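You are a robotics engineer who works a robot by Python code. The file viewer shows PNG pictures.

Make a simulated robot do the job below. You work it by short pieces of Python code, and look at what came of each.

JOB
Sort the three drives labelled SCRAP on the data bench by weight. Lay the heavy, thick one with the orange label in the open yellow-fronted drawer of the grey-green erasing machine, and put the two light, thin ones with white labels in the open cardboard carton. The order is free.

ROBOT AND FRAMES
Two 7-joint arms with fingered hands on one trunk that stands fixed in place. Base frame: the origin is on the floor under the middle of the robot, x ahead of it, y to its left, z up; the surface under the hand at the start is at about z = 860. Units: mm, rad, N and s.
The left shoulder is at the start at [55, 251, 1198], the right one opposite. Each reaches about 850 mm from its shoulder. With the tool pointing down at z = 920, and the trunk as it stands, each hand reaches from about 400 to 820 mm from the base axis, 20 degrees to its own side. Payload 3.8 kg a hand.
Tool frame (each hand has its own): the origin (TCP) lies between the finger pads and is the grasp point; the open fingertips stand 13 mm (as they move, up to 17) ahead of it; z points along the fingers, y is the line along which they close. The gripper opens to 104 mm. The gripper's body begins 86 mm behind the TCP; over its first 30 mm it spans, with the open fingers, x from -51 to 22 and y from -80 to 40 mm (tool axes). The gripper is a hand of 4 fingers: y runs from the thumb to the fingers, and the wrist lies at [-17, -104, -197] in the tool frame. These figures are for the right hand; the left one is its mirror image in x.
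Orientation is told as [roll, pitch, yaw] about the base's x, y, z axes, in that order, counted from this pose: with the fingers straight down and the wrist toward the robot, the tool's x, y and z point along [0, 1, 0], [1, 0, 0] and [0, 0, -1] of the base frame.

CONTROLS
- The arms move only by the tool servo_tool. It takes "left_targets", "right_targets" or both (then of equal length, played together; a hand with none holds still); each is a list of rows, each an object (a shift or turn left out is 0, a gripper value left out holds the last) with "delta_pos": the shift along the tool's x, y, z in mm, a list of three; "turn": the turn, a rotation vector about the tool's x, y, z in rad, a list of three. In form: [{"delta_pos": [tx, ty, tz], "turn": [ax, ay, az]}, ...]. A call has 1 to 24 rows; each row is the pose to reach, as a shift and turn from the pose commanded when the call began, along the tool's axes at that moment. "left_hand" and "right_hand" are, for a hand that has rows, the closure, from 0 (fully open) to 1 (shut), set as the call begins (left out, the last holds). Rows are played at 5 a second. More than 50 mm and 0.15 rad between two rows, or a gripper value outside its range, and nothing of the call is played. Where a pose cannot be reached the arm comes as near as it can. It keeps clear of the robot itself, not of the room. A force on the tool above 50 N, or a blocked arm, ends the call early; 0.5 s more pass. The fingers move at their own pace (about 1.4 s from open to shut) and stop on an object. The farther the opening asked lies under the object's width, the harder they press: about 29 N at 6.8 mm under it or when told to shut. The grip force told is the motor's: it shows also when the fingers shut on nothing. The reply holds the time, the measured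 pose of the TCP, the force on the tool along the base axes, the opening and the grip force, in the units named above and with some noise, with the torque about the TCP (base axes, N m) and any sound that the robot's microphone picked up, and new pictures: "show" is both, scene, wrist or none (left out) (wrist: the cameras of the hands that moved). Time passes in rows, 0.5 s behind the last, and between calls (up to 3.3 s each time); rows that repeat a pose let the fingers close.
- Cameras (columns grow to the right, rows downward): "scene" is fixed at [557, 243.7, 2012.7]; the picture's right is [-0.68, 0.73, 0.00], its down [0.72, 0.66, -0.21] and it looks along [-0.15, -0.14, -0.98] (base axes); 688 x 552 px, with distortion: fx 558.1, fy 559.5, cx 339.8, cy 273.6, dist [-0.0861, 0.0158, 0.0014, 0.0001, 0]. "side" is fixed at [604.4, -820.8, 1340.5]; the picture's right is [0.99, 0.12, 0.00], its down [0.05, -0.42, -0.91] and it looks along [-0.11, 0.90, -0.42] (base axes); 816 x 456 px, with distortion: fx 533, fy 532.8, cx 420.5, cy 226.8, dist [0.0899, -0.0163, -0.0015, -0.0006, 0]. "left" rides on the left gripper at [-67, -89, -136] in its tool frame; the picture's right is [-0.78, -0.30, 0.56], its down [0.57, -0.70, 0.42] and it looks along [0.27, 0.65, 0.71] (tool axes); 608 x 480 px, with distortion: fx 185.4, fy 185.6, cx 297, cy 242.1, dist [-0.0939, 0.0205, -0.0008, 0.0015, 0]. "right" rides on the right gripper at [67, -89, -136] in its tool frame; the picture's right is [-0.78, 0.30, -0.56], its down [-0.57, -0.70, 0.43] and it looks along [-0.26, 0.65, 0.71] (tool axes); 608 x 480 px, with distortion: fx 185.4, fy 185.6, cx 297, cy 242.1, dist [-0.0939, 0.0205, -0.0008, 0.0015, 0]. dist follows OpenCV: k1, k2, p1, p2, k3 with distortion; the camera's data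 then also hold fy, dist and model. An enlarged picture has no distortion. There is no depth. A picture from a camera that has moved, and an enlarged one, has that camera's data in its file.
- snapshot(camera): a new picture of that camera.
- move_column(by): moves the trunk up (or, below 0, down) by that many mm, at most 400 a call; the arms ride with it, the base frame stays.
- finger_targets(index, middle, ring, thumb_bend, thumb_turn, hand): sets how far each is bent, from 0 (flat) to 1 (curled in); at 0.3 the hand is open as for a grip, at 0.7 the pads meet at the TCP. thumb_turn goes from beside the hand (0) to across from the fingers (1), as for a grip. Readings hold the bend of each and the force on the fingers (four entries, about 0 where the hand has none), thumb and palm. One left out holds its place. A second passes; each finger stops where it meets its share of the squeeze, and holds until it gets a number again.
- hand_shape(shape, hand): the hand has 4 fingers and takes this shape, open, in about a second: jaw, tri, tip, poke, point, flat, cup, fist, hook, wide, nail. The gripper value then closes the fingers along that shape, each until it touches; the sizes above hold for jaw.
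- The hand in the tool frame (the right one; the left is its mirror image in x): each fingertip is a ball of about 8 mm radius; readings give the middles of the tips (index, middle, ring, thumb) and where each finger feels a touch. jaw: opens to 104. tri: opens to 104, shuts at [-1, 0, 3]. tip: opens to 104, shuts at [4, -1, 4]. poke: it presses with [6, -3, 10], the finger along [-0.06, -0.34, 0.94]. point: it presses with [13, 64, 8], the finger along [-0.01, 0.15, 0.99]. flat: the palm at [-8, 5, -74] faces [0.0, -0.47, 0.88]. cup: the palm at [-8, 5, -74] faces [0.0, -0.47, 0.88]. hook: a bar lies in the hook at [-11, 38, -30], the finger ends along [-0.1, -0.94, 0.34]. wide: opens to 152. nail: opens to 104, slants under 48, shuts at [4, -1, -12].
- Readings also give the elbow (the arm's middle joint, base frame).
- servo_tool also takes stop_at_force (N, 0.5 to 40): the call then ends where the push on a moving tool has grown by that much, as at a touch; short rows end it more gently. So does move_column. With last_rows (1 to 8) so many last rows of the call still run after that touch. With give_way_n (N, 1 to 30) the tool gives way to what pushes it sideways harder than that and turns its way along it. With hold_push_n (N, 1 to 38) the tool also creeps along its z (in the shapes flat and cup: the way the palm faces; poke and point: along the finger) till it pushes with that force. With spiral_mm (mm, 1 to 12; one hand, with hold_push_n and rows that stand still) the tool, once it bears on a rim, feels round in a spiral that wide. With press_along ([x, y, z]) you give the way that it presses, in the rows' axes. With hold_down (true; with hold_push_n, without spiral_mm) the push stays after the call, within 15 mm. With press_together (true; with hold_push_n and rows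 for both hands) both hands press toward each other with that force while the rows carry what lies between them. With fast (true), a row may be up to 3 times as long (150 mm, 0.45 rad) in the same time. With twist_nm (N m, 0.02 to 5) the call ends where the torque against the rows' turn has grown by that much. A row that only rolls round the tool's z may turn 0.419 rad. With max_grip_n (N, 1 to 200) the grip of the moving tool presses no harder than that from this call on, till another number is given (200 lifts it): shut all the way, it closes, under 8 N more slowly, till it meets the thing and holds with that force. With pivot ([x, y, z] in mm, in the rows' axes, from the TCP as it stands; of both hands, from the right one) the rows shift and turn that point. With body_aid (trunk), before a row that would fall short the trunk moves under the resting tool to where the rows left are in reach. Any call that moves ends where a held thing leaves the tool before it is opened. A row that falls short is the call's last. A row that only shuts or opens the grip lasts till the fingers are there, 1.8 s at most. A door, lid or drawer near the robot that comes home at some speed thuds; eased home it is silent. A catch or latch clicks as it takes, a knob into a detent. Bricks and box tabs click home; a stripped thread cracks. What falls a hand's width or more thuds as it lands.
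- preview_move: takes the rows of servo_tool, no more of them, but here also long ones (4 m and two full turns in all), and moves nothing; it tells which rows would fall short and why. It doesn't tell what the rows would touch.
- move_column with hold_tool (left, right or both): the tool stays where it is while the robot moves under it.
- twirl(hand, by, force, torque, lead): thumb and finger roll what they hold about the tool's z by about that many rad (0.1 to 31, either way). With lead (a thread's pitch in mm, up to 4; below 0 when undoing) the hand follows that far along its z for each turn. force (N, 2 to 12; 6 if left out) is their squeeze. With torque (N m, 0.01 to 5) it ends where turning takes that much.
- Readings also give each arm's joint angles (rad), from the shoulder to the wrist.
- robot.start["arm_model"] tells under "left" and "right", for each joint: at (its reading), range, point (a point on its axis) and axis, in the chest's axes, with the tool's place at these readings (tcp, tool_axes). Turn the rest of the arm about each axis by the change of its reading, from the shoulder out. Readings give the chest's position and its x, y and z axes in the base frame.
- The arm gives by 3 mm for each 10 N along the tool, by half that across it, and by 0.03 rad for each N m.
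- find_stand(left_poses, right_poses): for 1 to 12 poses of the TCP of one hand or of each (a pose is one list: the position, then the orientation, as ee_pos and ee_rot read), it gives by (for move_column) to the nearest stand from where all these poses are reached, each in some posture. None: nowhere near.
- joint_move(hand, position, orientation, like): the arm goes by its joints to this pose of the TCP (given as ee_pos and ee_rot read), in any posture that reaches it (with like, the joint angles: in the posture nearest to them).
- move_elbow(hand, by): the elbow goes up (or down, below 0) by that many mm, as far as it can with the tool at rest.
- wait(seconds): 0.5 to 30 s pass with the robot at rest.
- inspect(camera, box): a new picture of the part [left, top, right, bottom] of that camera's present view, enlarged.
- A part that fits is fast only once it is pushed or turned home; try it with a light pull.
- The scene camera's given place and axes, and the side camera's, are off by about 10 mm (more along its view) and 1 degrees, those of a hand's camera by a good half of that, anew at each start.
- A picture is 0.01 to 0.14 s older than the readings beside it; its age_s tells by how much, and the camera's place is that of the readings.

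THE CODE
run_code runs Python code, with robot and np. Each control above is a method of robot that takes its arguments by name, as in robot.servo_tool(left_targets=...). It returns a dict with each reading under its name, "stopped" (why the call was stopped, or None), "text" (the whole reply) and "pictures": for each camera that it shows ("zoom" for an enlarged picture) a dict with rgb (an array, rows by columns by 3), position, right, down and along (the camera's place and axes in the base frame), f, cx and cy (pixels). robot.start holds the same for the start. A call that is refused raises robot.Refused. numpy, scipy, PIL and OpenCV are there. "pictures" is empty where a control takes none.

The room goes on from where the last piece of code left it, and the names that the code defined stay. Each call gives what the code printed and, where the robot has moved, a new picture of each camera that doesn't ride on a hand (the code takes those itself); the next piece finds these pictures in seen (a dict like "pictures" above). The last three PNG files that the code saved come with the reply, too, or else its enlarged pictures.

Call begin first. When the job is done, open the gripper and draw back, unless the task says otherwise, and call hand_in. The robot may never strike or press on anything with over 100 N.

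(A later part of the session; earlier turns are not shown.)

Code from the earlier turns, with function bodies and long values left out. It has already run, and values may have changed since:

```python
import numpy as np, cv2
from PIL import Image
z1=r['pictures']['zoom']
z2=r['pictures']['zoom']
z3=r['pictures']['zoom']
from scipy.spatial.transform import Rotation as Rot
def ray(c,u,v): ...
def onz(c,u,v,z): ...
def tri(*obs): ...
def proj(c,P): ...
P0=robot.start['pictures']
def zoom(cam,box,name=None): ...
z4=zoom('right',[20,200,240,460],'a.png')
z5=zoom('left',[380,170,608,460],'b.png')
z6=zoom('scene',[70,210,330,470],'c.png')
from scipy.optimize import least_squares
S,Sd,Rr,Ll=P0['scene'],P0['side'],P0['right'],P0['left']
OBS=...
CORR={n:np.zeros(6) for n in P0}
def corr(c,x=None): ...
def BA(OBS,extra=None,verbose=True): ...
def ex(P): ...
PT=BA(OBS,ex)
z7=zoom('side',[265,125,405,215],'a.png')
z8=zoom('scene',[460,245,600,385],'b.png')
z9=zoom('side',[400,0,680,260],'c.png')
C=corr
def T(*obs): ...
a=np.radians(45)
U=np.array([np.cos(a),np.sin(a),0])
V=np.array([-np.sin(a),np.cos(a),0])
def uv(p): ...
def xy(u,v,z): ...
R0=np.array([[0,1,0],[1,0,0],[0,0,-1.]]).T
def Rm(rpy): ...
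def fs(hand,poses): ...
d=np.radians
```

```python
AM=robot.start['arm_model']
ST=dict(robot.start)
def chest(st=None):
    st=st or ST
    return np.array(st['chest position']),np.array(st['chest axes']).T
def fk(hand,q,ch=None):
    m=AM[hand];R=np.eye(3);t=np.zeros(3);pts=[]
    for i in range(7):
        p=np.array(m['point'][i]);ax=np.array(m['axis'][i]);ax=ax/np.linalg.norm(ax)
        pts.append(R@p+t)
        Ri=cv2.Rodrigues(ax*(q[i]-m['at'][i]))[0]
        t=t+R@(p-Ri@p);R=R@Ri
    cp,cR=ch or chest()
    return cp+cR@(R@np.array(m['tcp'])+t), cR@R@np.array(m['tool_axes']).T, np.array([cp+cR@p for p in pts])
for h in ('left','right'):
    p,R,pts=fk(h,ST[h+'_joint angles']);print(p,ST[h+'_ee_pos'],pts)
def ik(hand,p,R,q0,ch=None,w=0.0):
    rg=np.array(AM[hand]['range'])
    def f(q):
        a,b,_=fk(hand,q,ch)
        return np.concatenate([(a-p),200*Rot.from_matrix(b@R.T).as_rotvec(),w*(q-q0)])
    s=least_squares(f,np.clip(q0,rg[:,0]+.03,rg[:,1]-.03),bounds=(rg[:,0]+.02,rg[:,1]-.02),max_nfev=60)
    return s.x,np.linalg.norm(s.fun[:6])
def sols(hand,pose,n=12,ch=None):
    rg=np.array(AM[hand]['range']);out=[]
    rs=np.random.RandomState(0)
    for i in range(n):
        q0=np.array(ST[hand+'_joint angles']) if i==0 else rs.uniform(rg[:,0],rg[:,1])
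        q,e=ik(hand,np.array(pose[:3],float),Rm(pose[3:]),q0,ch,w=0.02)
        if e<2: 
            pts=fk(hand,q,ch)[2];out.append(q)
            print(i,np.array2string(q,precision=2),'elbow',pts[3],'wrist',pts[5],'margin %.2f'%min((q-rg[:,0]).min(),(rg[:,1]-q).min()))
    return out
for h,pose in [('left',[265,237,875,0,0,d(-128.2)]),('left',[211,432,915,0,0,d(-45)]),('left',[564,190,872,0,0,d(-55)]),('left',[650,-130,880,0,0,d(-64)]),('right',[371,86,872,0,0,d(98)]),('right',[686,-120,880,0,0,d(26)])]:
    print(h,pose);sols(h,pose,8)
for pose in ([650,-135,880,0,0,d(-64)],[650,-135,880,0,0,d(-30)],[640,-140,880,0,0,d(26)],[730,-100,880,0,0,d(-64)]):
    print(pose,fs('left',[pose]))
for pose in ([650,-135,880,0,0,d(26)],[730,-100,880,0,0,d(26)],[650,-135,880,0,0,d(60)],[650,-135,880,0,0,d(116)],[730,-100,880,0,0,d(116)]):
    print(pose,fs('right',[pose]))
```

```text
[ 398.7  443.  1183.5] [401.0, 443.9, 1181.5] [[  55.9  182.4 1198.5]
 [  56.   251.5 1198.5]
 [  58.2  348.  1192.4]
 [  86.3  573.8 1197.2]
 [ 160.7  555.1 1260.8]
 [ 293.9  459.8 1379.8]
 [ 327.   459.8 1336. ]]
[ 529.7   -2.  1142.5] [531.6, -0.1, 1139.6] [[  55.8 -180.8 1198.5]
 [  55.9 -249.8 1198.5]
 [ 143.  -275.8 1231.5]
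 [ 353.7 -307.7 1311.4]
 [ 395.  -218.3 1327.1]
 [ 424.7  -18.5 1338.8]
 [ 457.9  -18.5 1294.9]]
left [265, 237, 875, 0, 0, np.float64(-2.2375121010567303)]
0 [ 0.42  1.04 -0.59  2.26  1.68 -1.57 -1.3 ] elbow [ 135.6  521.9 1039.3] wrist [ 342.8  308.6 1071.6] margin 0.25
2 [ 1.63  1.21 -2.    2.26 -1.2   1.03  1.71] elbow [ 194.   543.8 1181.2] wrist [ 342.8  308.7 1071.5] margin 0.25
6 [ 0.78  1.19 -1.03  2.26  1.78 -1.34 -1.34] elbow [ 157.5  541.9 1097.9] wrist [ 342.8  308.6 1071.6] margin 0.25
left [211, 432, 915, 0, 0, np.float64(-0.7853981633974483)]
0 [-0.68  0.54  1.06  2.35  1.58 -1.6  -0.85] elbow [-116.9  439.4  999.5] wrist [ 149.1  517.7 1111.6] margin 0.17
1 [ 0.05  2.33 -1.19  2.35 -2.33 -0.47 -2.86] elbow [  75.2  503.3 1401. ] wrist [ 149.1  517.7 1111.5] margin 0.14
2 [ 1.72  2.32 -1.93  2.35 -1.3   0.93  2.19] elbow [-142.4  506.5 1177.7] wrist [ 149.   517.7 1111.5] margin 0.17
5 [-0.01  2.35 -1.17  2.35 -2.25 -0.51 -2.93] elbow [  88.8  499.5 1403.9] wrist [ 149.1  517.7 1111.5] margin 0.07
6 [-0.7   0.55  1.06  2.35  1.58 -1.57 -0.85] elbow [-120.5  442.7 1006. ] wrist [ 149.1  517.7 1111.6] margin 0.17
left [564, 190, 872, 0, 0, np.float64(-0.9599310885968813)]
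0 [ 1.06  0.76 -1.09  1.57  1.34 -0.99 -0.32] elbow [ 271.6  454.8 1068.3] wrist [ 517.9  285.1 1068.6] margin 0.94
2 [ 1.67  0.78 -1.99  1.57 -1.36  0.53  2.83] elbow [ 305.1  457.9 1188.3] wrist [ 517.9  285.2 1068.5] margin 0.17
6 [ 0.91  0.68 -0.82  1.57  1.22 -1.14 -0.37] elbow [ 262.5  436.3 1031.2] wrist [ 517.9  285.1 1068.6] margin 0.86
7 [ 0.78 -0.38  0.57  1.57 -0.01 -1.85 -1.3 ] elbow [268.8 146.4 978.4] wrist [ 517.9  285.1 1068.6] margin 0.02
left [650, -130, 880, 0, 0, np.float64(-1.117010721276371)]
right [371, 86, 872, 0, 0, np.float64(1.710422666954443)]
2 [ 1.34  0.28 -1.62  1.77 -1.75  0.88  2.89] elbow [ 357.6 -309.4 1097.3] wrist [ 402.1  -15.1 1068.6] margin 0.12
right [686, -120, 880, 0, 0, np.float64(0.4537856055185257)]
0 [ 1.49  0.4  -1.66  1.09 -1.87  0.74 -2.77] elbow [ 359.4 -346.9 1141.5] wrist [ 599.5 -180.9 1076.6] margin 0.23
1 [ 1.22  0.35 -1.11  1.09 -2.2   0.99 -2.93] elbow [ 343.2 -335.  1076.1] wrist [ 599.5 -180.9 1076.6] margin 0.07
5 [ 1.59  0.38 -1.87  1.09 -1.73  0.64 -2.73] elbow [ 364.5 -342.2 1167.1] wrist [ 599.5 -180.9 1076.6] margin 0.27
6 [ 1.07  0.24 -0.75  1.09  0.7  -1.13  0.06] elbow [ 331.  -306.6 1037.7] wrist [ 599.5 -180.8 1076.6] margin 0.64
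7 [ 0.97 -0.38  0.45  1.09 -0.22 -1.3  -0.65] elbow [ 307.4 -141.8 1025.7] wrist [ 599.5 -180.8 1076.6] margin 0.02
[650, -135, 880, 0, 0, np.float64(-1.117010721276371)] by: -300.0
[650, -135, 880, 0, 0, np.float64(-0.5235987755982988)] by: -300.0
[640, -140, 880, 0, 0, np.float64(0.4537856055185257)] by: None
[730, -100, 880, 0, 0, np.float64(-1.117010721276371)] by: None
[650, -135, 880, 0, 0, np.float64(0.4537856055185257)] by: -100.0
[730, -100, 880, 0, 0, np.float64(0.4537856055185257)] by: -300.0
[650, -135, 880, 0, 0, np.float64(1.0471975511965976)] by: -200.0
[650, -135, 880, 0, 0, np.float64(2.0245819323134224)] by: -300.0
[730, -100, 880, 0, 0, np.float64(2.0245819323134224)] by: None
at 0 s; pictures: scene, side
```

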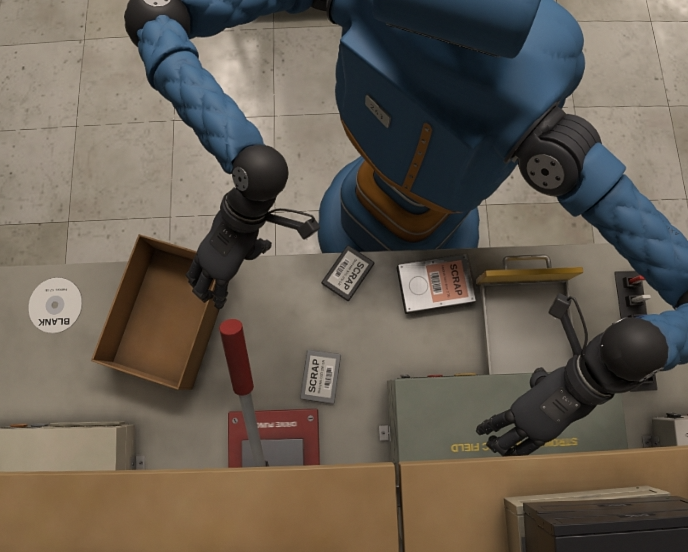

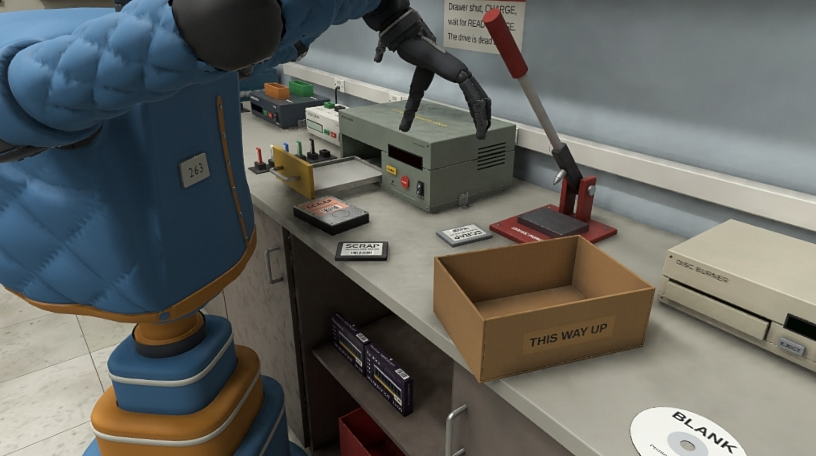

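```python
def upd(r):
    for k,v in r.items():
        if k not in('pictures','text'): ST[k]=v
    return r
def pose(h): return np.array(ST[h+'_ee_pos'],float),Rm(ST[h+'_ee_rot'])
def rep(h):
    print(h,'t',ST['time'],'pos',np.array(ST[h+'_ee_pos']),'rpy',np.degrees(ST[h+'_ee_rot']),'F',ST[h+'_ft_force'],'w',ST[h+'_width'],'grip',ST[h+'_finger_force'],'elb',ST[h+'_elbow'],'q',ST[h+'_joint angles'],'stop',ST.get('stopped'))
def path(h,wps,step=30,rstep=0.1,start=None):
    p,R=start or pose(h);out=[]
    for w in wps:
        q=np.array(w[0],float);Q=w[1] if np.shape(w[1])==(3,3) else Rm([0,0,d(w[1])])
        rv=Rot.from_matrix(R.T@Q).as_rotvec()
        n=int(max(1,np.ceil(np.linalg.norm(q-p)/step),np.ceil(np.linalg.norm(rv)/rstep)))
        for i in range(1,n+1): out.append((p+(q-p)*i/n,R@Rot.from_rotvec(rv*i/n).as_matrix()))
        p,R=q,Q
    return out
def rows(base,ps):
    p,R=base
    return [{'delta_pos':[float(x) for x in R.T@(q-p)],'turn':[float(x) for x in Rot.from_matrix(R.T@Q).as_rotvec()]} for q,Q in ps]
def prev(h,wps):
    ps=path(h,wps,step=1e4,rstep=1.0)
    r=robot.preview_move(**{h+'_targets':rows(pose(h),ps)});print(r['text']);return r
CMD={}
def go(h,wps,step=30,rstep=0.1,hold=0,quiet=False,**kw):
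    base=CMD.get(h) or pose(h)
    if np.linalg.norm(base[0]-pose(h)[0])>6: base=pose(h)
    ps=path(h,wps,step,rstep,base);ps+=[ps[-1]]*hold
    while ps:
        ch,ps=ps[:24],ps[24:]
        r=upd(robot.servo_tool(**{h+'_targets':rows(base,ch)},**kw))
        base=ch[-1];CMD[h]=base
        err=np.linalg.norm(base[0]-pose(h)[0])
        if r['stopped'] or err>8:
            CMD.pop(h);print('!!',r['stopped'],'err',err);print(r['text']);break
        if 'sound' in r['text'] or 'heard' in r['text']: print([l for l in r['text'].split('\n') if 'sound' in l or 'heard' in l])
    if not quiet: rep(h)
    return r
def snap(cam,name=None,k=2):
    p=robot.snapshot(camera=cam)['pictures'][cam];p['cam']=cam
    if name:
        im=Image.fromarray(p['rgb']);im.resize((im.width*k,im.height*k),Image.LANCZOS).save(name)
    return p
def zoom(cam,box,name=None):
    z=robot.inspect(camera=cam,box=[int(b) for b in box])['pictures']['zoom'];z['cam']=cam
    if name: Image.fromarray(z['rgb']).save(name)
    return z
prev('right',[([480,-280,1140],0),([686,-120,1100],20),([686,-120,880],26)])
prev('left',[([330,380,1120],-60),([265,237,1050],-128.2),([265,237,875],-128.2),([265,237,1030],-128.2),([211,432,1030],-45),([211,432,915],-45)])
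r=go('right',[([480,-280,1150],0)])
print(r['text'])
```

```text
every row is in reach
right fingertips at the last pose, as now bent (base frame): [[733.0, -85.0, 879.0], [744.0, -105.0, 878.0], [754.0, -127.0, 882.0], [631.0, -148.0, 880.0]]
every row is in reach
left fingertips at the last pose, as now bent (base frame): [[243.0, 382.0, 912.0], [260.0, 397.0, 911.0], [277.0, 414.0, 915.0], [167.0, 474.0, 914.0]]
right t 3.1 pos [ 477.6 -282.1 1150.2] rpy [-0.1  0.1  0. ] F [-0.3, -0.1, -0.4] w 103.8 grip 0.0 elb [200.6, -530.1, 1264.7] q [2.073, 1.136, -1.518, 2.124, -1.742, 1.485, -2.152] stop None
time: 3.1
left_ee_pos: [400.5, 442.2, 1181.8]
left_ee_rot: [-0.003, 0.003, -0.001]
left_ft_force: [0.5, 0.0, -0.6]
left_wrist_torque: [0.0, 0.02, -0.01]
left_width: 103.7
left_finger_force: 0.1
left_shape: jaw
left_bend: [0.3, 0.3, 0.3, 0.3, 0.98]
left_finger forces: [0.1, 0.0, 0.0, 0.0, 0.0, 0.0]
left_fingertips: [[-11.6, 59.2, 3.0], [10.1, 59.5, 4.1], [35.8, 59.5, 0.8], [0.7, -59.8, 1.4]]
left_joint angles: [0.452, 1.518, 0.337, 2.077, 1.55, -1.637, 0.489]
left_elbow: [82.9, 572.5, 1195.9]
right_ee_pos: [477.6, -282.1, 1150.2]
right_ee_rot: [-0.001, 0.002, 0.0]
right_ft_force: [-0.3, -0.1, -0.4]
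right_wrist_torque: [-0.05, -0.03, 0.03]
right_width: 103.8
right_finger_force: 0.0
right_shape: jaw
right_bend: [0.3, 0.3, 0.3, 0.3, 0.98]
right_finger forces: [0.1, 0.0, 0.1, 0.1, 0.0, 0.0]
right_fingertips: [[11.9, 59.3, 3.7], [-11.4, 60.0, 3.7], [-34.8, 60.3, 0.1], [0.4, -60.0, 0.8]]
right_joint angles: [2.073, 1.136, -1.518, 2.124, -1.742, 1.485, -2.152]
right_elbow: [200.6, -530.1, 1264.7]
right joints allow a turn about the tool's z of: [5.411, -0.524]
trunk travel left (down, up): [-350.0, 406.0]
chest position: [38.2, 0.3, 1197.0]
chest axes: [[0.9953, -0.0001, -0.0967], [0.0001, 1.0, -0.0004], [0.0967, 0.0004, 0.9953]]
at 3 s; pictures: scene, side
```

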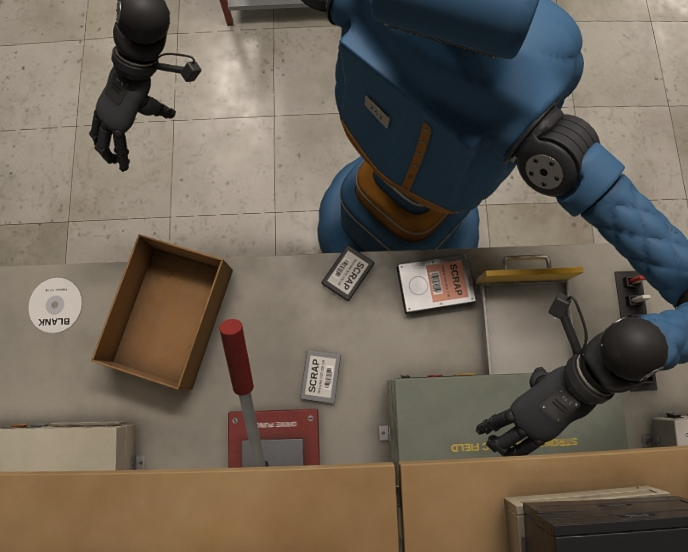

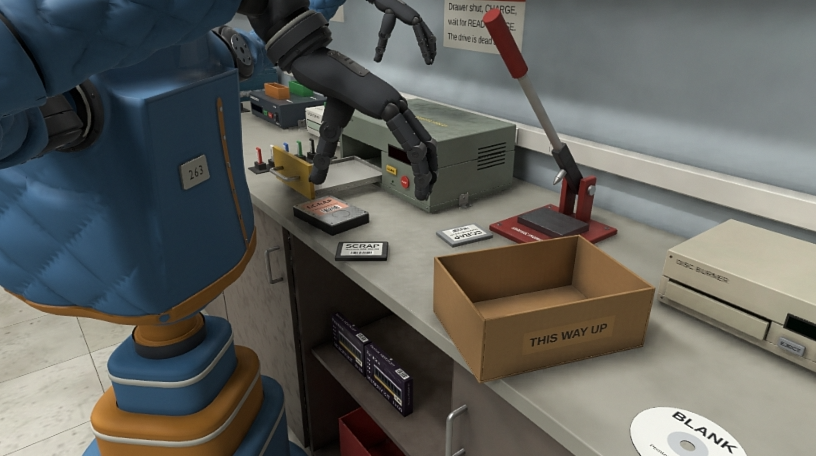

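```python
r=go('left',[([330,370,1120],-60)])
r=upd(robot.move_column(by=90,hold_tool='left'));CMD.clear();rep('left');print(ST['chest position'],ST['chest axes'])
L1=snap('left','a.png')
prev('left',[([265,237,1030],-128.2),([265,237,875],-128.2),([265,237,1030],-128.2),([211,432,1030],-45),([211,432,915],-45)])
```

```text
left t 6.3 pos [ 330.1  370.4 1119.7] rpy [  0.3  -0.2 -59.9] F [0.6, 0.9, 0.0] w 103.7 grip 0.2 elb [101.7, 557.0, 1103.2] q [0.291, 1.206, 0.529, 2.175, 1.946, -1.766, -0.33] stop None
left t 8.2 pos [ 328.8  372.6 1119.5] rpy [  0.2  -0.1 -59.9] F [0.4, 0.2, -0.2] w 103.7 grip 0.0 elb [68.8, 528.1, 1125.3] q [0.063, 0.993, 0.506, 2.204, 1.695, -1.742, -0.489] stop None
[19.0, 0.7, 1287.5] [[0.9989, 0.0, -0.0465], [0.0, 1.0, -0.0003], [0.0465, 0.0003, 0.9989]]
every row is in reach
left fingertips at the last pose, as now bent (base frame): [[244.0, 380.0, 913.0], [261.0, 396.0, 912.0], [278.0, 413.0, 916.0], [169.0, 473.0, 915.0]]
at 8 s; pictures: scene, side, a.png
```

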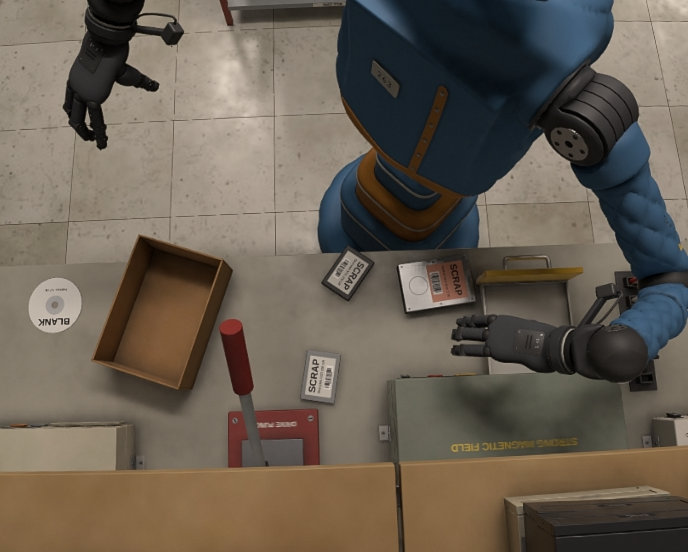

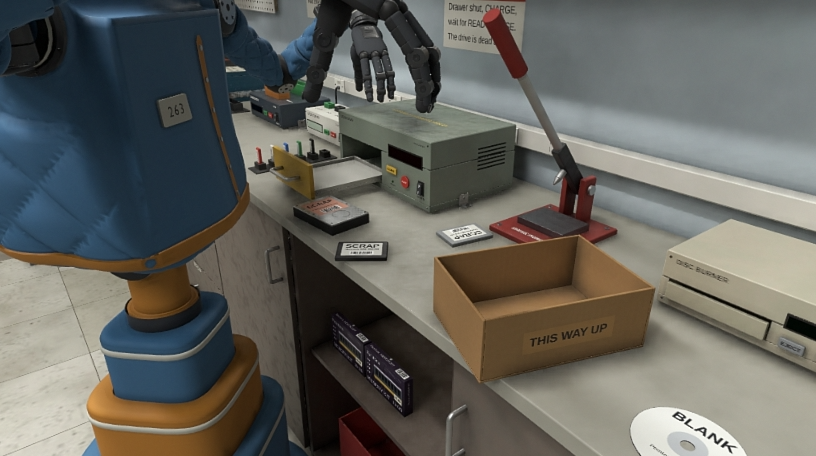

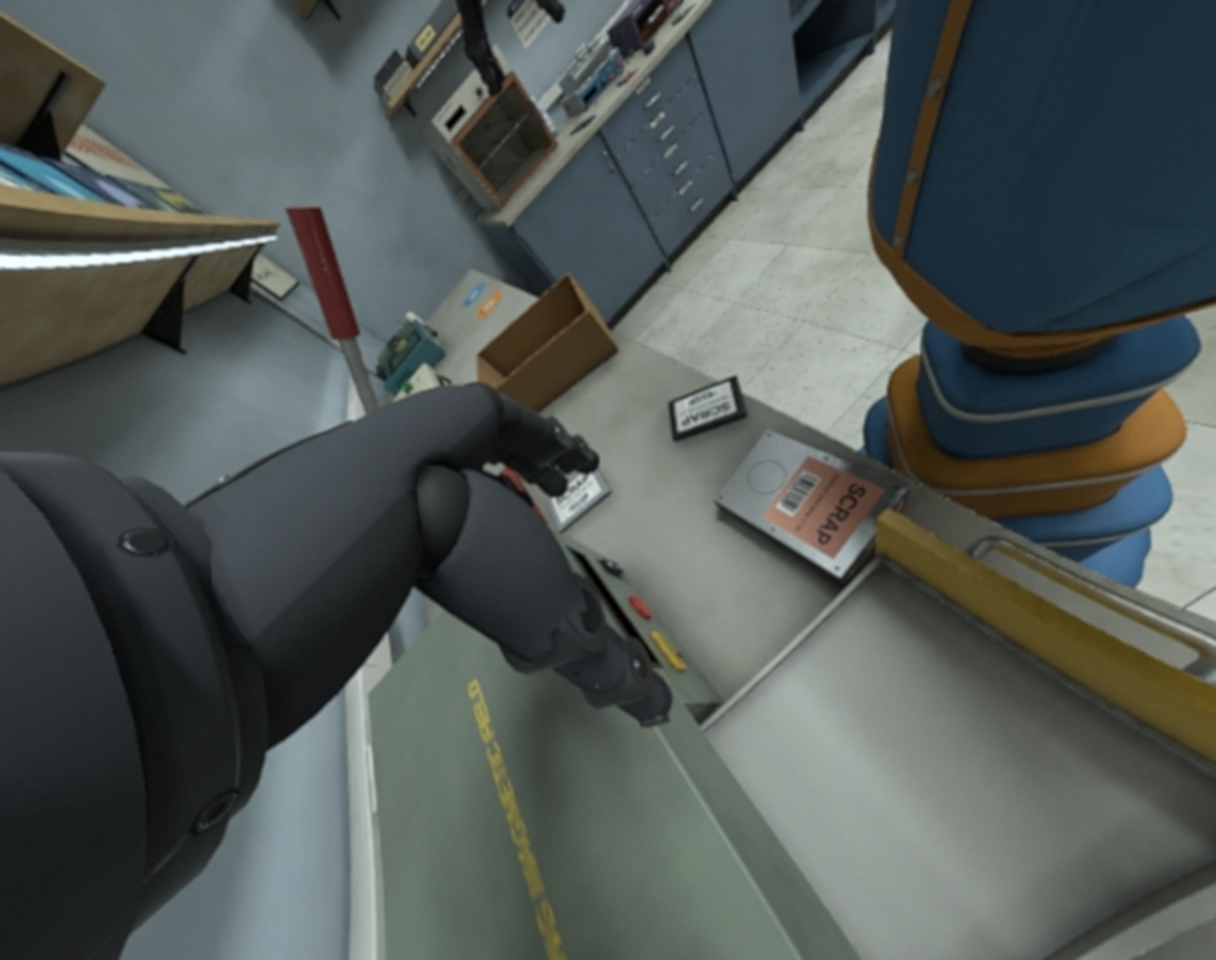

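```python
y1=zoom('left',[310,170,490,312],'a.png')
r=go('left',[([265,237,1030],-128.2)])
r=upd(robot.hand_shape(shape='wide',hand='left'));rep('left');print(ST['left_fingertips'],ST['left_bend'])
L2=snap('left','b.png')
px=proj(corr(L2),[PT[k] for k in('h_s1','h_s2','h_s3','h_s4')]);print(px)
lo=px.min(0)-25;hi=px.max(0)+25
y2=zoom('left',[lo[0],lo[1],min(hi[0],608),min(hi[1],480)],'c.png')
print(proj(corr(y1),[PT[k] for k in('h_s1','h_s2','h_s3','h_s4','h_s5','d_st','d_et','d_eb','d_sb')]))
print(proj(corr(y2),[PT[k] for k in('h_s1','h_s2','h_s3','h_s4','h_s5')]))
```

```text
left t 11.1 pos [ 265.2  234.4 1029.4] rpy [  -0.3    0.2 -128.2] F [-0.3, -0.4, 0.6] w 103.8 grip 0.2 elb [146.5, 508.3, 1127.4] q [0.492, 0.958, -0.456, 2.278, 1.813, -1.756, -1.147] stop None
left t 12.0 pos [ 265.1  234.3 1029.4] rpy [  -0.2    0.1 -128.1] F [0.2, -0.3, 0.8] w 150.9 grip 0.0 elb [146.5, 508.3, 1127.4] q [0.49, 0.958, -0.452, 2.279, 1.813, -1.754, -1.145] stop None
[[-15.2, 82.1, -14.0], [10.8, 81.7, -11.8], [37.2, 78.7, -12.2], [0.2, -82.8, -13.9]] [0.15, 0.17, 0.16, 0.0, 0.96]
[[306.6 302. ]
 [326.  356.2]
 [411.6 314.8]
 [375.  260.4]]
[[229.2 161.8]
 [152.1 260.6]
 [343.9 373.2]
 [448.2 244.7]
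 [235.8 310.2]
 [192.2 130.2]
 [ 77.3 170.6]
 [ 71.1 113.9]
 [177.5  69.6]]
[[130.1 203.6]
 [191.3 378. ]
 [462.  251.1]
 [339.3  77.8]
 [317.9 319.5]]
at 12 s; pictures: scene, side, a.png, b.png, c.png
```

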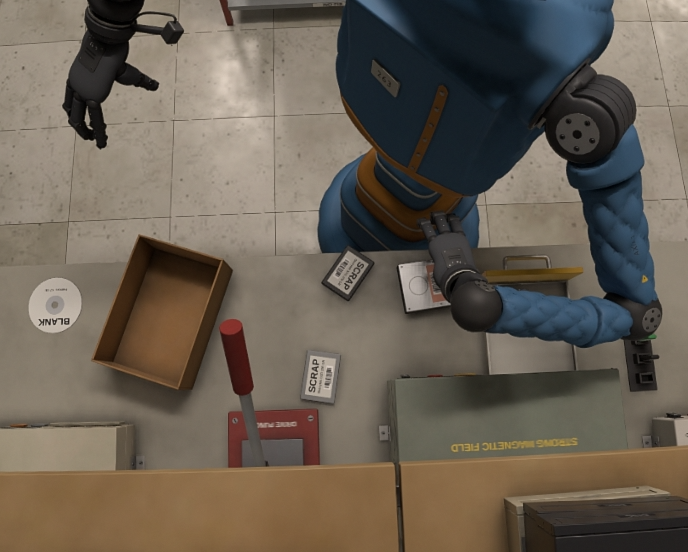

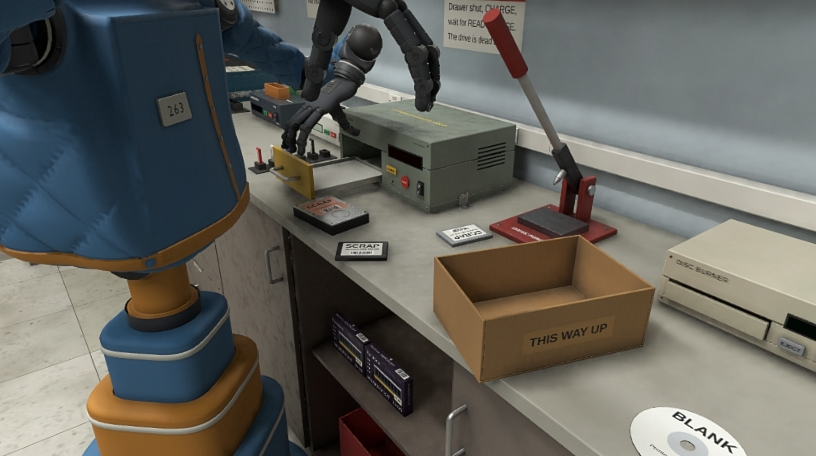

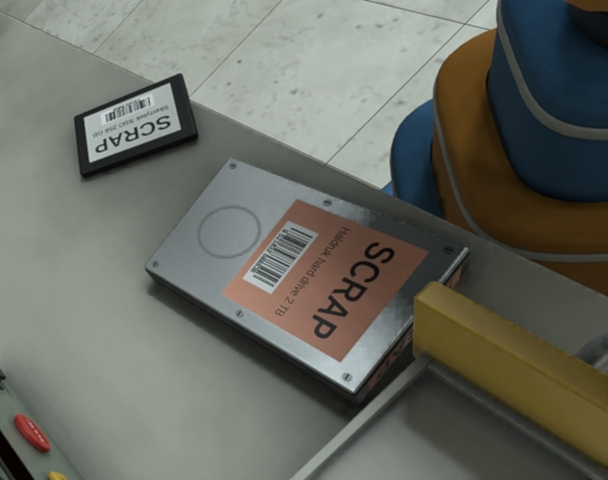

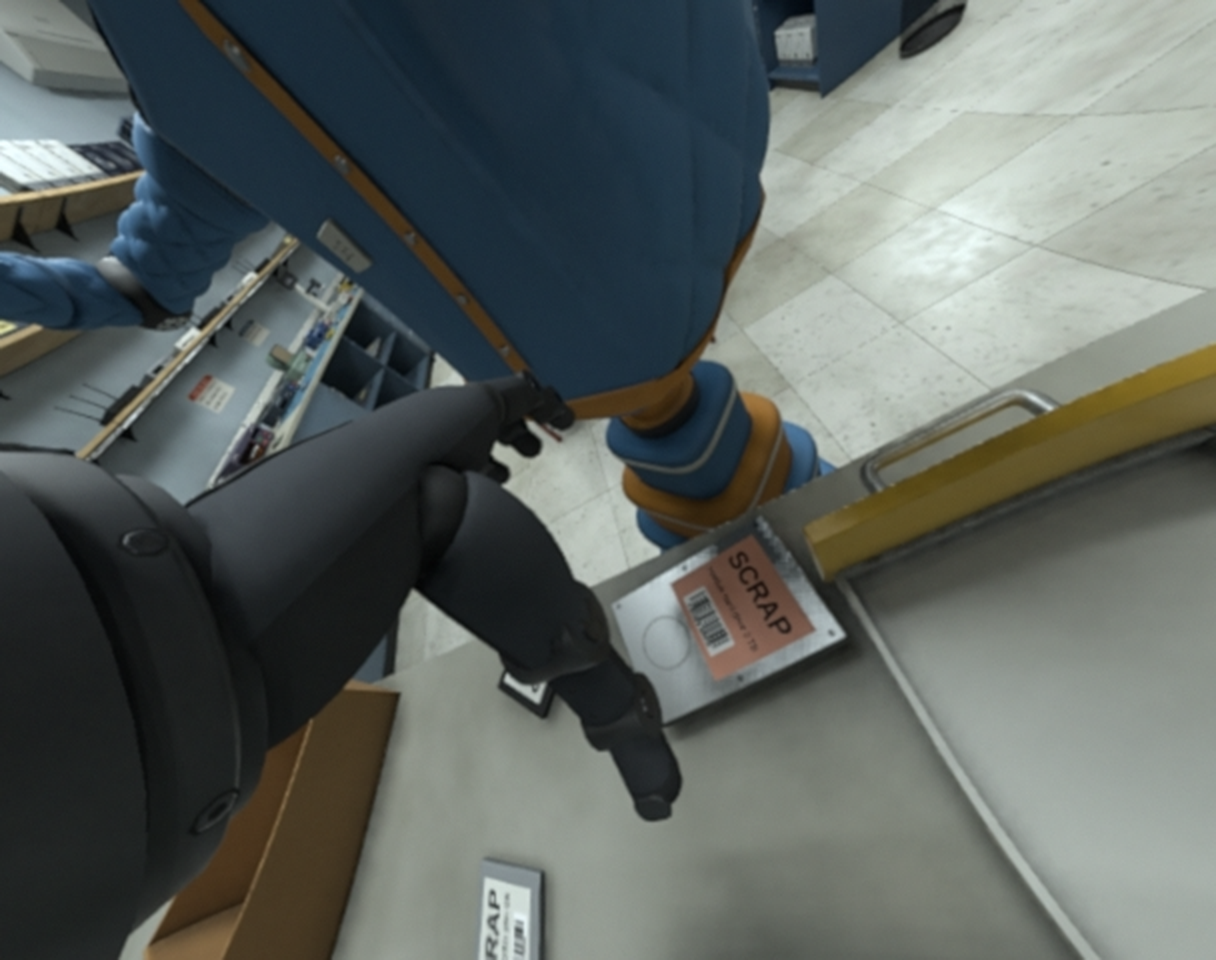

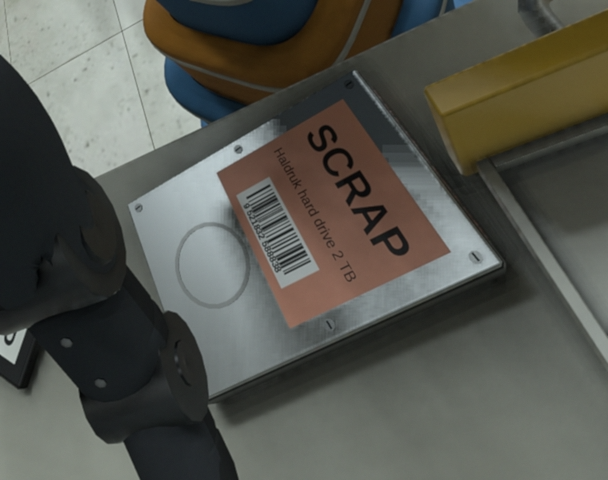

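```python
OBS['h_s1']+=[(y1,233,165),(y2,138,208)]
OBS['h_s2']+=[(y1,155,265)]
OBS['h_s3']+=[(y1,347,377),(y2,476,257)]
OBS['h_s4']+=[(y1,449,250),(y2,349,85)]
OBS['h_s5']+=[(y1,239,314),(y2,330,325)]
OBS['h_s6']=[(y1,327,202),(y2,238,149)]
OBS['d_st']+=[(y1,197,135)];OBS['d_et']+=[(y1,81,175)];OBS['d_eb']+=[(y1,74,117)];OBS['d_sb']+=[(y1,182,73)]
OBS['yel1']=[(z8,168,100),(z7,274,206),(y2,425,88),(y1,433,281)]
OBS['yel2']=[(z8,551,87),(z7,97,109)]
PT=BA(OBS,ex)
hc=np.mean([PT[k] for k in('h_s1','h_s2','h_s3','h_s4')],0);hd=PT['h_s3']-PT['h_s2']+PT['h_s4']-PT['h_s1']
print(hc,np.degrees(np.arctan2(hd[1],hd[0])),np.linalg.norm(hd)/2,np.linalg.norm(PT['h_s1']-PT['h_s2']))
r=go('left',[([265,237,1000],-128.2)],hold=3,left_hand=0.14);print(ST['left_fingertips'])
```

```text
scene [-4.4 -2.4  3.2] [-0.4 -0.1 -0.1]
right [-3.2 -0.9 -4.9] [-0.4  0.6  0. ]
left [-3.4 -0.1  3.2] [ 0.  -0.5 -0.6]
side [-5.4  2.3 -3.4] [ 0.6  0.  -0.5]
d_st [318.8 115.4 869.3] [0.7, 0.5, 1.2, 2.1, 1.2]
d_et [416.  129.  869.1] [2.2, 1.3, 1.2, 1.1, 0.8]
d_eb [426.1  62.8 869.2] [0.4, 0.6, 4.8, 1.7, 0.2]
d_sb [328.6  48.1 869.3] [1.7, 0.3, 0.2, 0.8]
g_st [627.  193.1 869.4] [0.4, 0.5, 0.5, 1.2]
g_et [545.7 136.5 869.5] [0.6, 0.5, 2.4, 0.3]
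g_eb [506.7 192.5 869.7] [0.4, 1.0, 0.6, 1.5]
g_sb [587.  249.  869.2] [0.6, 0.3, 1.4, 1.7]
h_s1 [291.2 164.1 888. ] [0.4, 0.8, 1.6, 0.6, 0.6]
h_s2 [345.7 233.4 887.3] [0.1, 0.3, 0.8, 0.5]
h_s3 [242.6 314.2 887.3] [1.1, 0.8, 2.7, 0.8, 0.3]
h_s4 [188.1 245.1 887.3] [1.9, 1.3, 0.5, 1.1]
h_s5 [293.7 274.3 887.5] [0.9, 0.5, 0.5, 0.4]
c1 [ 610.8 -254.7  958.4] [0.1, 0.3]
c2 [ 842.6 -141.6  958.4] [0.5, 0.3, 0.8]
c3 [765.4  17.3 958.8] [1.5, 1.1, 1.5, 0.5]
p1 [745.  128.5 880.9] [0.5, 0.9]
p2 [640.2 234.7 875.9] [0.3, 0.7, 0.4, 0.5]
lever [ 596.6   81.9 1294.5] [0.5, 3.0, 0.3]
yel1 [204.9 294.6 967. ] [1.4, 1.5, 0.6, 0.2]
yel2 [ 70.5 429.3 968.6] [0.3, 0.3]
redbtn [414.7 355.8 917.3] [0.9, 0.4, 0.9]
h_s6 [239.4 204.6 887.5] [0.2, 0.2]
[266.9 239.2 887.5] 141.88103759750217 131.07740792976105 88.20169614660409
left t 13.3 pos [ 265.   235.  1000.5] rpy [  -0.2    0.1 -128.1] F [-0.1, 0.1, -0.5] w 129.6 grip 0.1 elb [133.9, 507.5, 1116.0] q [0.424, 0.956, -0.48, 2.25, 1.735, -1.717, -1.216] stop None
[[-14.0, 70.7, -5.5], [10.7, 72.4, -3.4], [36.0, 72.7, -7.9], [0.0, -73.4, -4.4]]
at 13 s; pictures: scene, side
```

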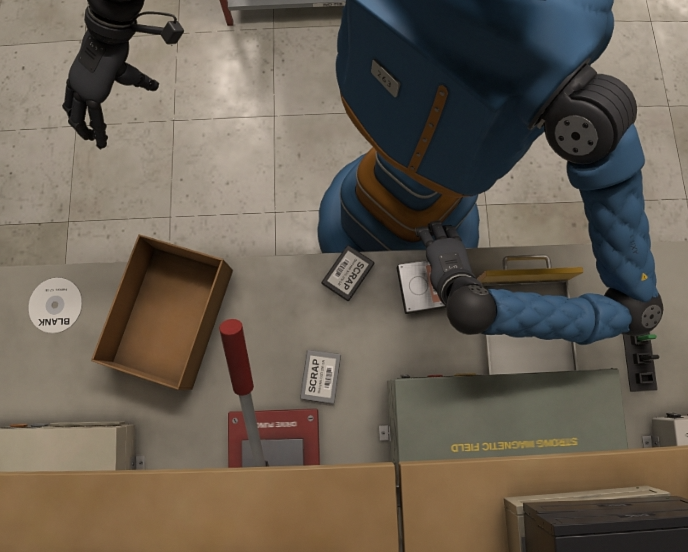

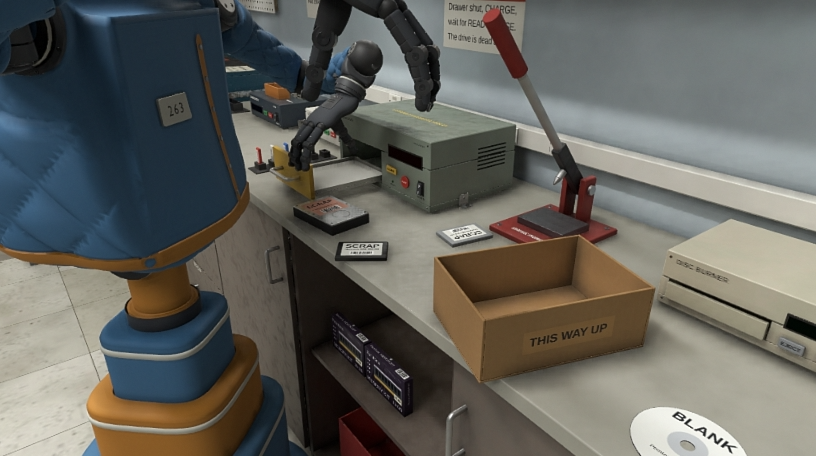

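```python
r=go('left',[([264.5,241,1000],-128.1),([264.5,241,915],-128.1)],step=20,hold=1)
e=np.array([264.5,241,915])-pose('left')[0];print(e)
CMD.pop('left',None)
r=go('left',[([264.5,241,876],-128.1)],step=8,stop_at_force=6,hold=1)
print(ST['left_finger forces'])
L3=snap('left','a.png')
zoom('side',[260,140,400,250],'b.png');
```

```text
left t 15.1 pos [264.9 239.7 913.7] rpy [  -0.2    0.1 -128.1] F [-0.4, 0.0, -0.1] w 131.0 grip 0.0 elb [108.2, 501.0, 1098.1] q [0.281, 0.93, -0.564, 2.117, 1.548, -1.606, -1.417] stop None
[-0.4  1.3  1.3]
left t 17.0 pos [263.3 239.5 877. ] rpy [   0.2    0.1 -128.2] F [-0.5, 0.2, -0.3] w 131.0 grip 0.1 elb [103.9, 495.2, 1085.2] q [0.237, 0.908, -0.597, 2.042, 1.485, -1.552, -1.504] stop None
[0.0, 0.1, 0.0, 0.1, 0.0, 0.1]
at 17 s; pictures: scene, side, a.png, b.png
```

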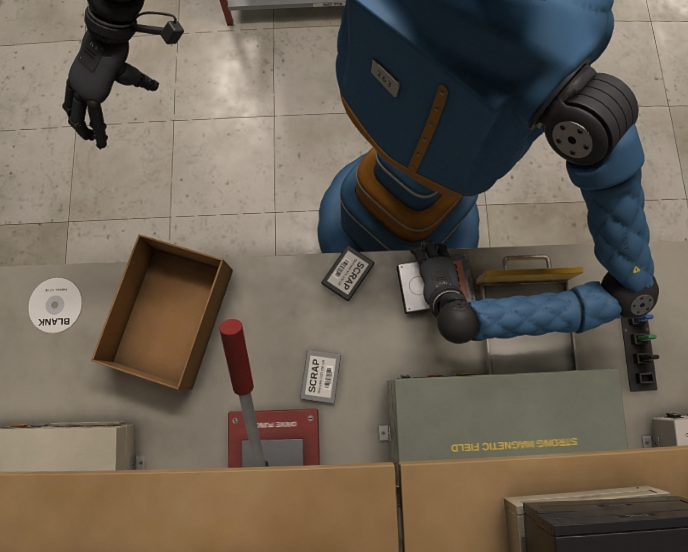

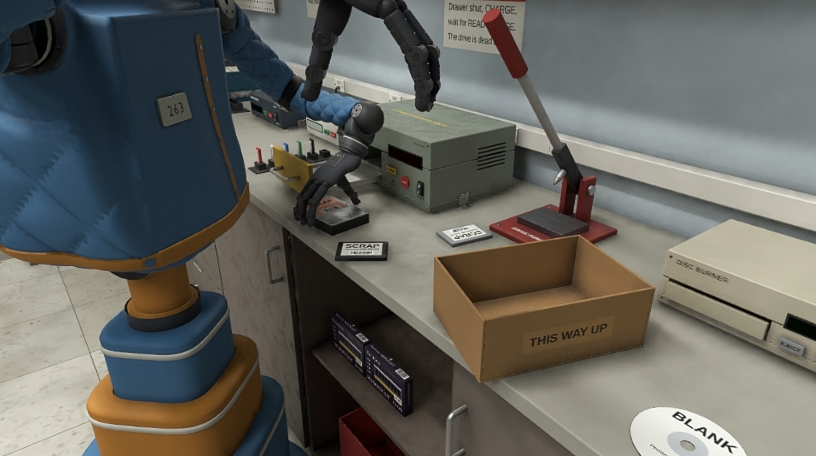

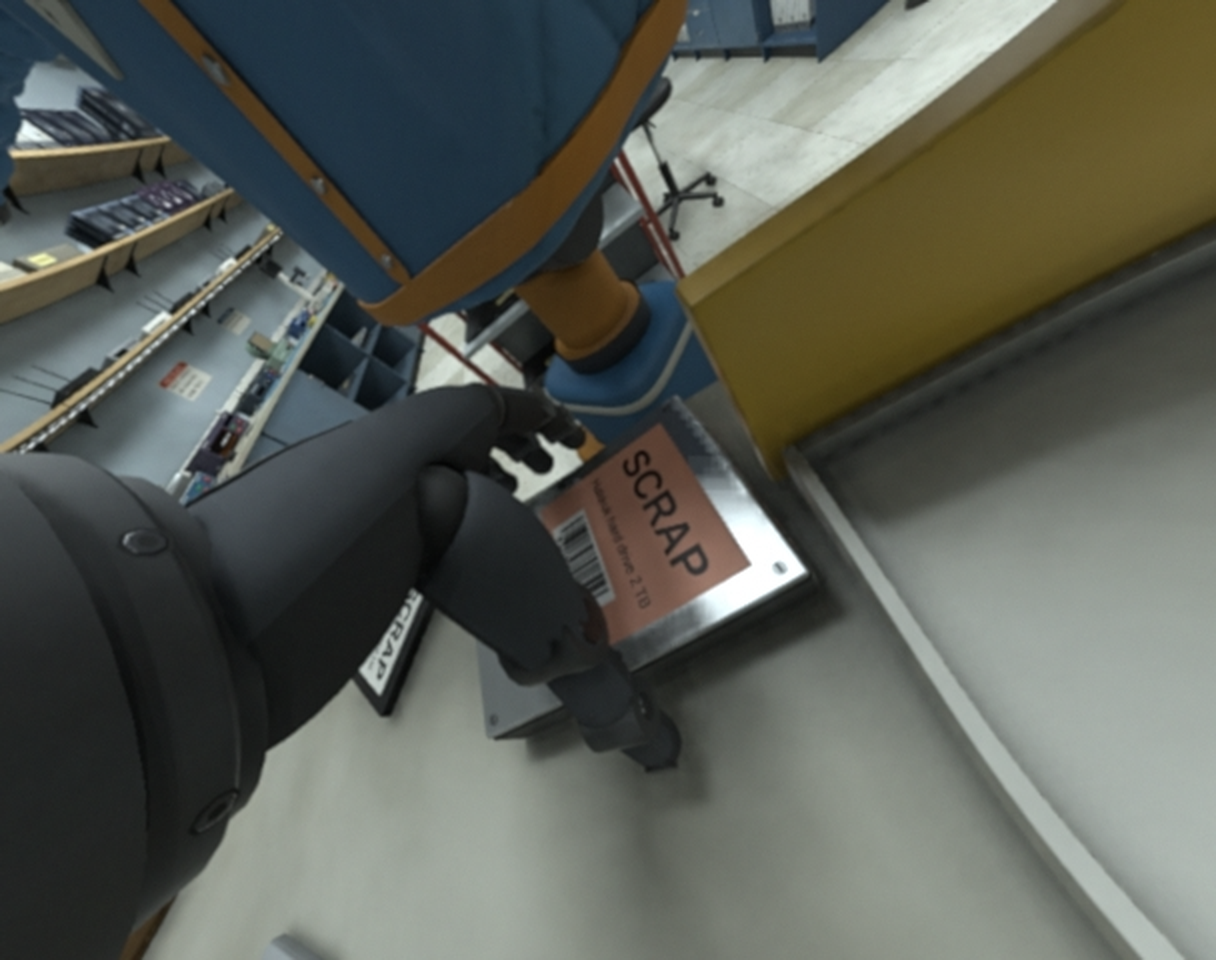

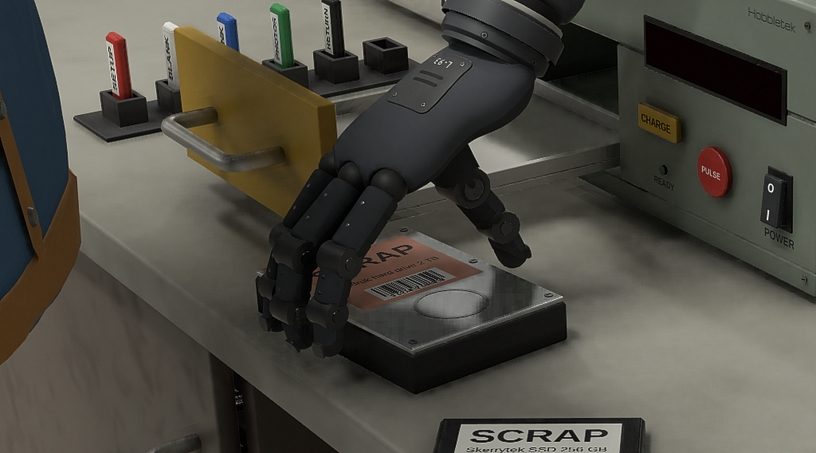

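```python
r=go('left',[([265.3,241.8,874],-128.1)],step=8,stop_at_force=6)
p,R=CMD.get('left') or pose('left')
r=go('left',[(p,R)],hold=7,left_hand=1.0)
print(r['text'].split('right_ee_pos')[0])
L3=snap('left','a.png')
zoom('side',[260,140,400,250],'b.png');
```

```text
left t 17.7 pos [264.2 241.8 875.6] rpy [   0.2    0.1 -128.2] F [1.0, 0.0, -0.2] w 131.0 grip 0.2 elb [101.8, 496.2, 1086.4] q [0.236, 0.908, -0.597, 2.035, 1.485, -1.55, -1.511] stop None
left t 21.1 pos [263.8 241.9 878. ] rpy [  -0.2   -0.6 -128. ] F [0.4, -0.4, 7.2] w 94.0 grip 28.6 elb [106.3, 495.2, 1085.9] q [0.243, 0.906, -0.595, 2.028, 1.503, -1.56, -1.51] stop None
time: 21.1
left_ee_pos: [263.8, 241.9, 878.0]
left_ee_rot: [-0.003, -0.011, -2.234]
left_ft_force: [0.4, -0.4, 7.2]
left_mean force: [-0.27, 0.52, 4.05]
left_wrist_torque: [-0.2, 0.44, -0.01]
left_width: 94.0
left_finger_force: 28.6
left_shape: wide
left_bend: [0.29, 0.34, 0.34, 0.38, 0.98]
left_finger forces: [24.6, 7.9, 4.9, 0.0, 35.0, 0.0]
left_fingertips: [[-12.7, 59.3, 2.1], [11.3, 55.4, 4.6], [34.0, 54.6, -0.3], [0.3, -60.3, 0.7]]
left_touch: [[-11.5, 50.4, -7.6], [11.0, 51.0, 4.3], [33.9, 49.7, 0.6], [-1.2, -52.7, -8.2]]
left_joint angles: [0.243, 0.906, -0.595, 2.028, 1.503, -1.56, -1.51]
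left_elbow: [106.3, 495.2, 1085.9]
at 21 s; pictures: scene, side, a.png, b.png
```

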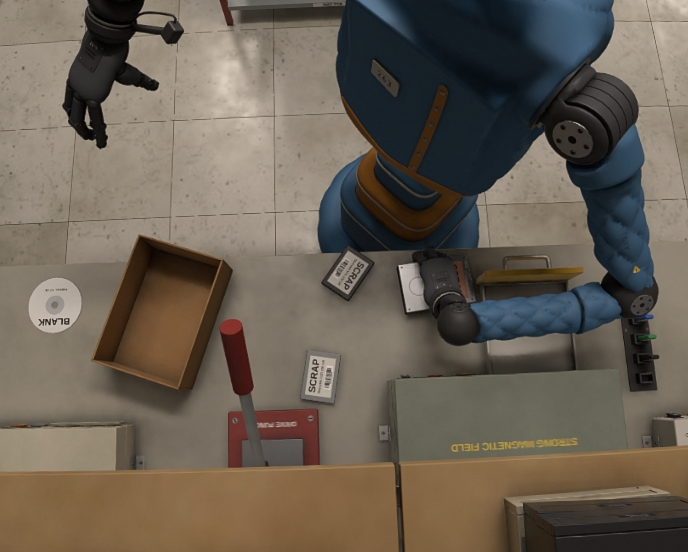

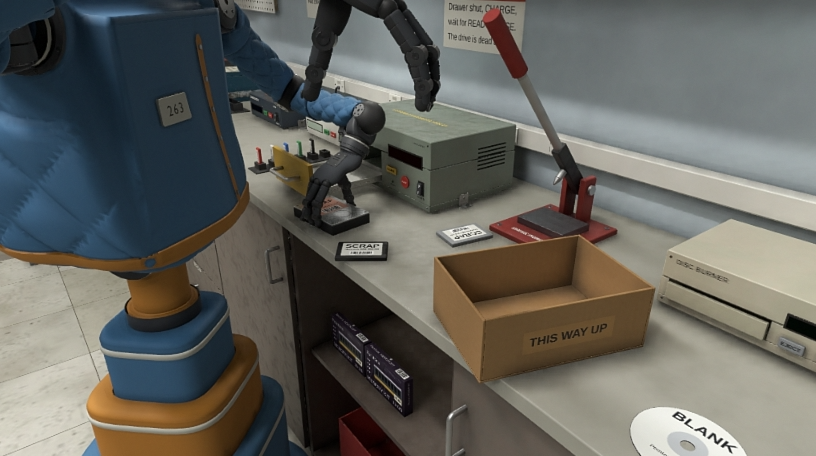

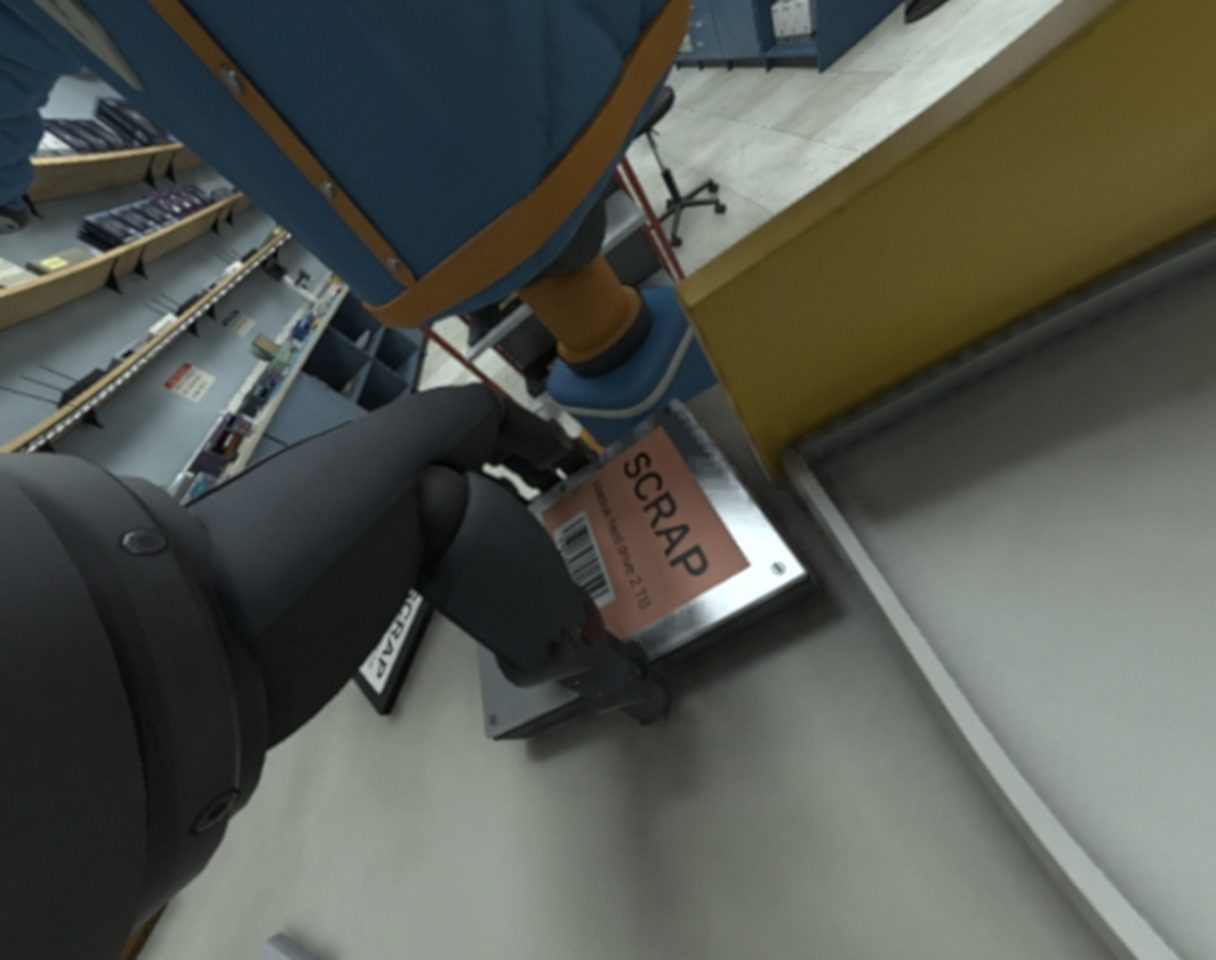

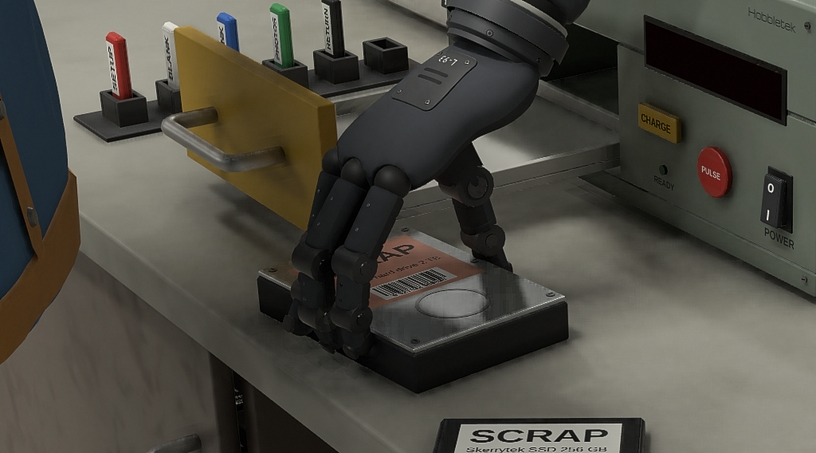

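```python
def fing(h):
    print(' forces',ST[h+'_finger forces'],'touch',ST.get(h+'_touch'),'tips',ST[h+'_fingertips'],'meanF',ST.get(h+'_mean force'),'T',ST[h+'_wrist_torque'])
r=go('left',[([265.3,241.8,882],-128.1),([268.3,238.8,890],-128.1)],step=3,hold=3);fing('left')
r=upd(robot.wait(seconds=2));rep('left');fing('left')
L3=snap('left','a.png')
zoom('side',[260,140,400,250],'b.png');
```

```text
left t 23.6 pos [268.  238.1 891.6] rpy [   0.1   -0.1 -128. ] F [0.6, 0.2, -5.5] w 94.3 grip 28.9 elb [105.8, 494.3, 1087.6] q [0.265, 0.909, -0.588, 2.063, 1.511, -1.578, -1.47] stop None
 forces [15.9, 9.1, 5.2, 0.1, 29.6, 0.0] touch [[-12.2, 50.1, 0.6], [11.2, 49.8, 4.3], [34.1, 50.3, -0.2], [-1.0, -51.4, -8.1]] tips [[-11.5, 57.4, 2.7], [11.3, 55.4, 4.6], [34.1, 54.5, 0.6], [-0.7, -58.9, 1.5]] meanF [0.01, 0.17, -5.24] T [-0.02, 0.09, 0.06]
left t 25.6 pos [268.  238.2 891.4] rpy [   0.1    0.1 -128.1] F [-1.0, 0.2, -5.7] w 94.6 grip 28.5 elb [105.8, 494.3, 1087.6] q [0.265, 0.909, -0.588, 2.063, 1.51, -1.576, -1.471] stop None
 forces [13.2, 8.9, 5.0, 0.0, 26.9, 0.0] touch [[-12.1, 51.6, -0.5], [11.2, 49.9, 3.6], [34.2, 50.7, 0.6], [-0.6, -50.6, -8.1]] tips [[-11.5, 57.4, 2.7], [10.9, 55.7, 5.0], [34.4, 56.0, 1.1], [-1.0, -58.0, 1.1]] meanF [0.07, -0.1, -5.48] T [0.01, 0.08, -0.02]
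at 26 s; pictures: scene, side, a.png, b.png
```

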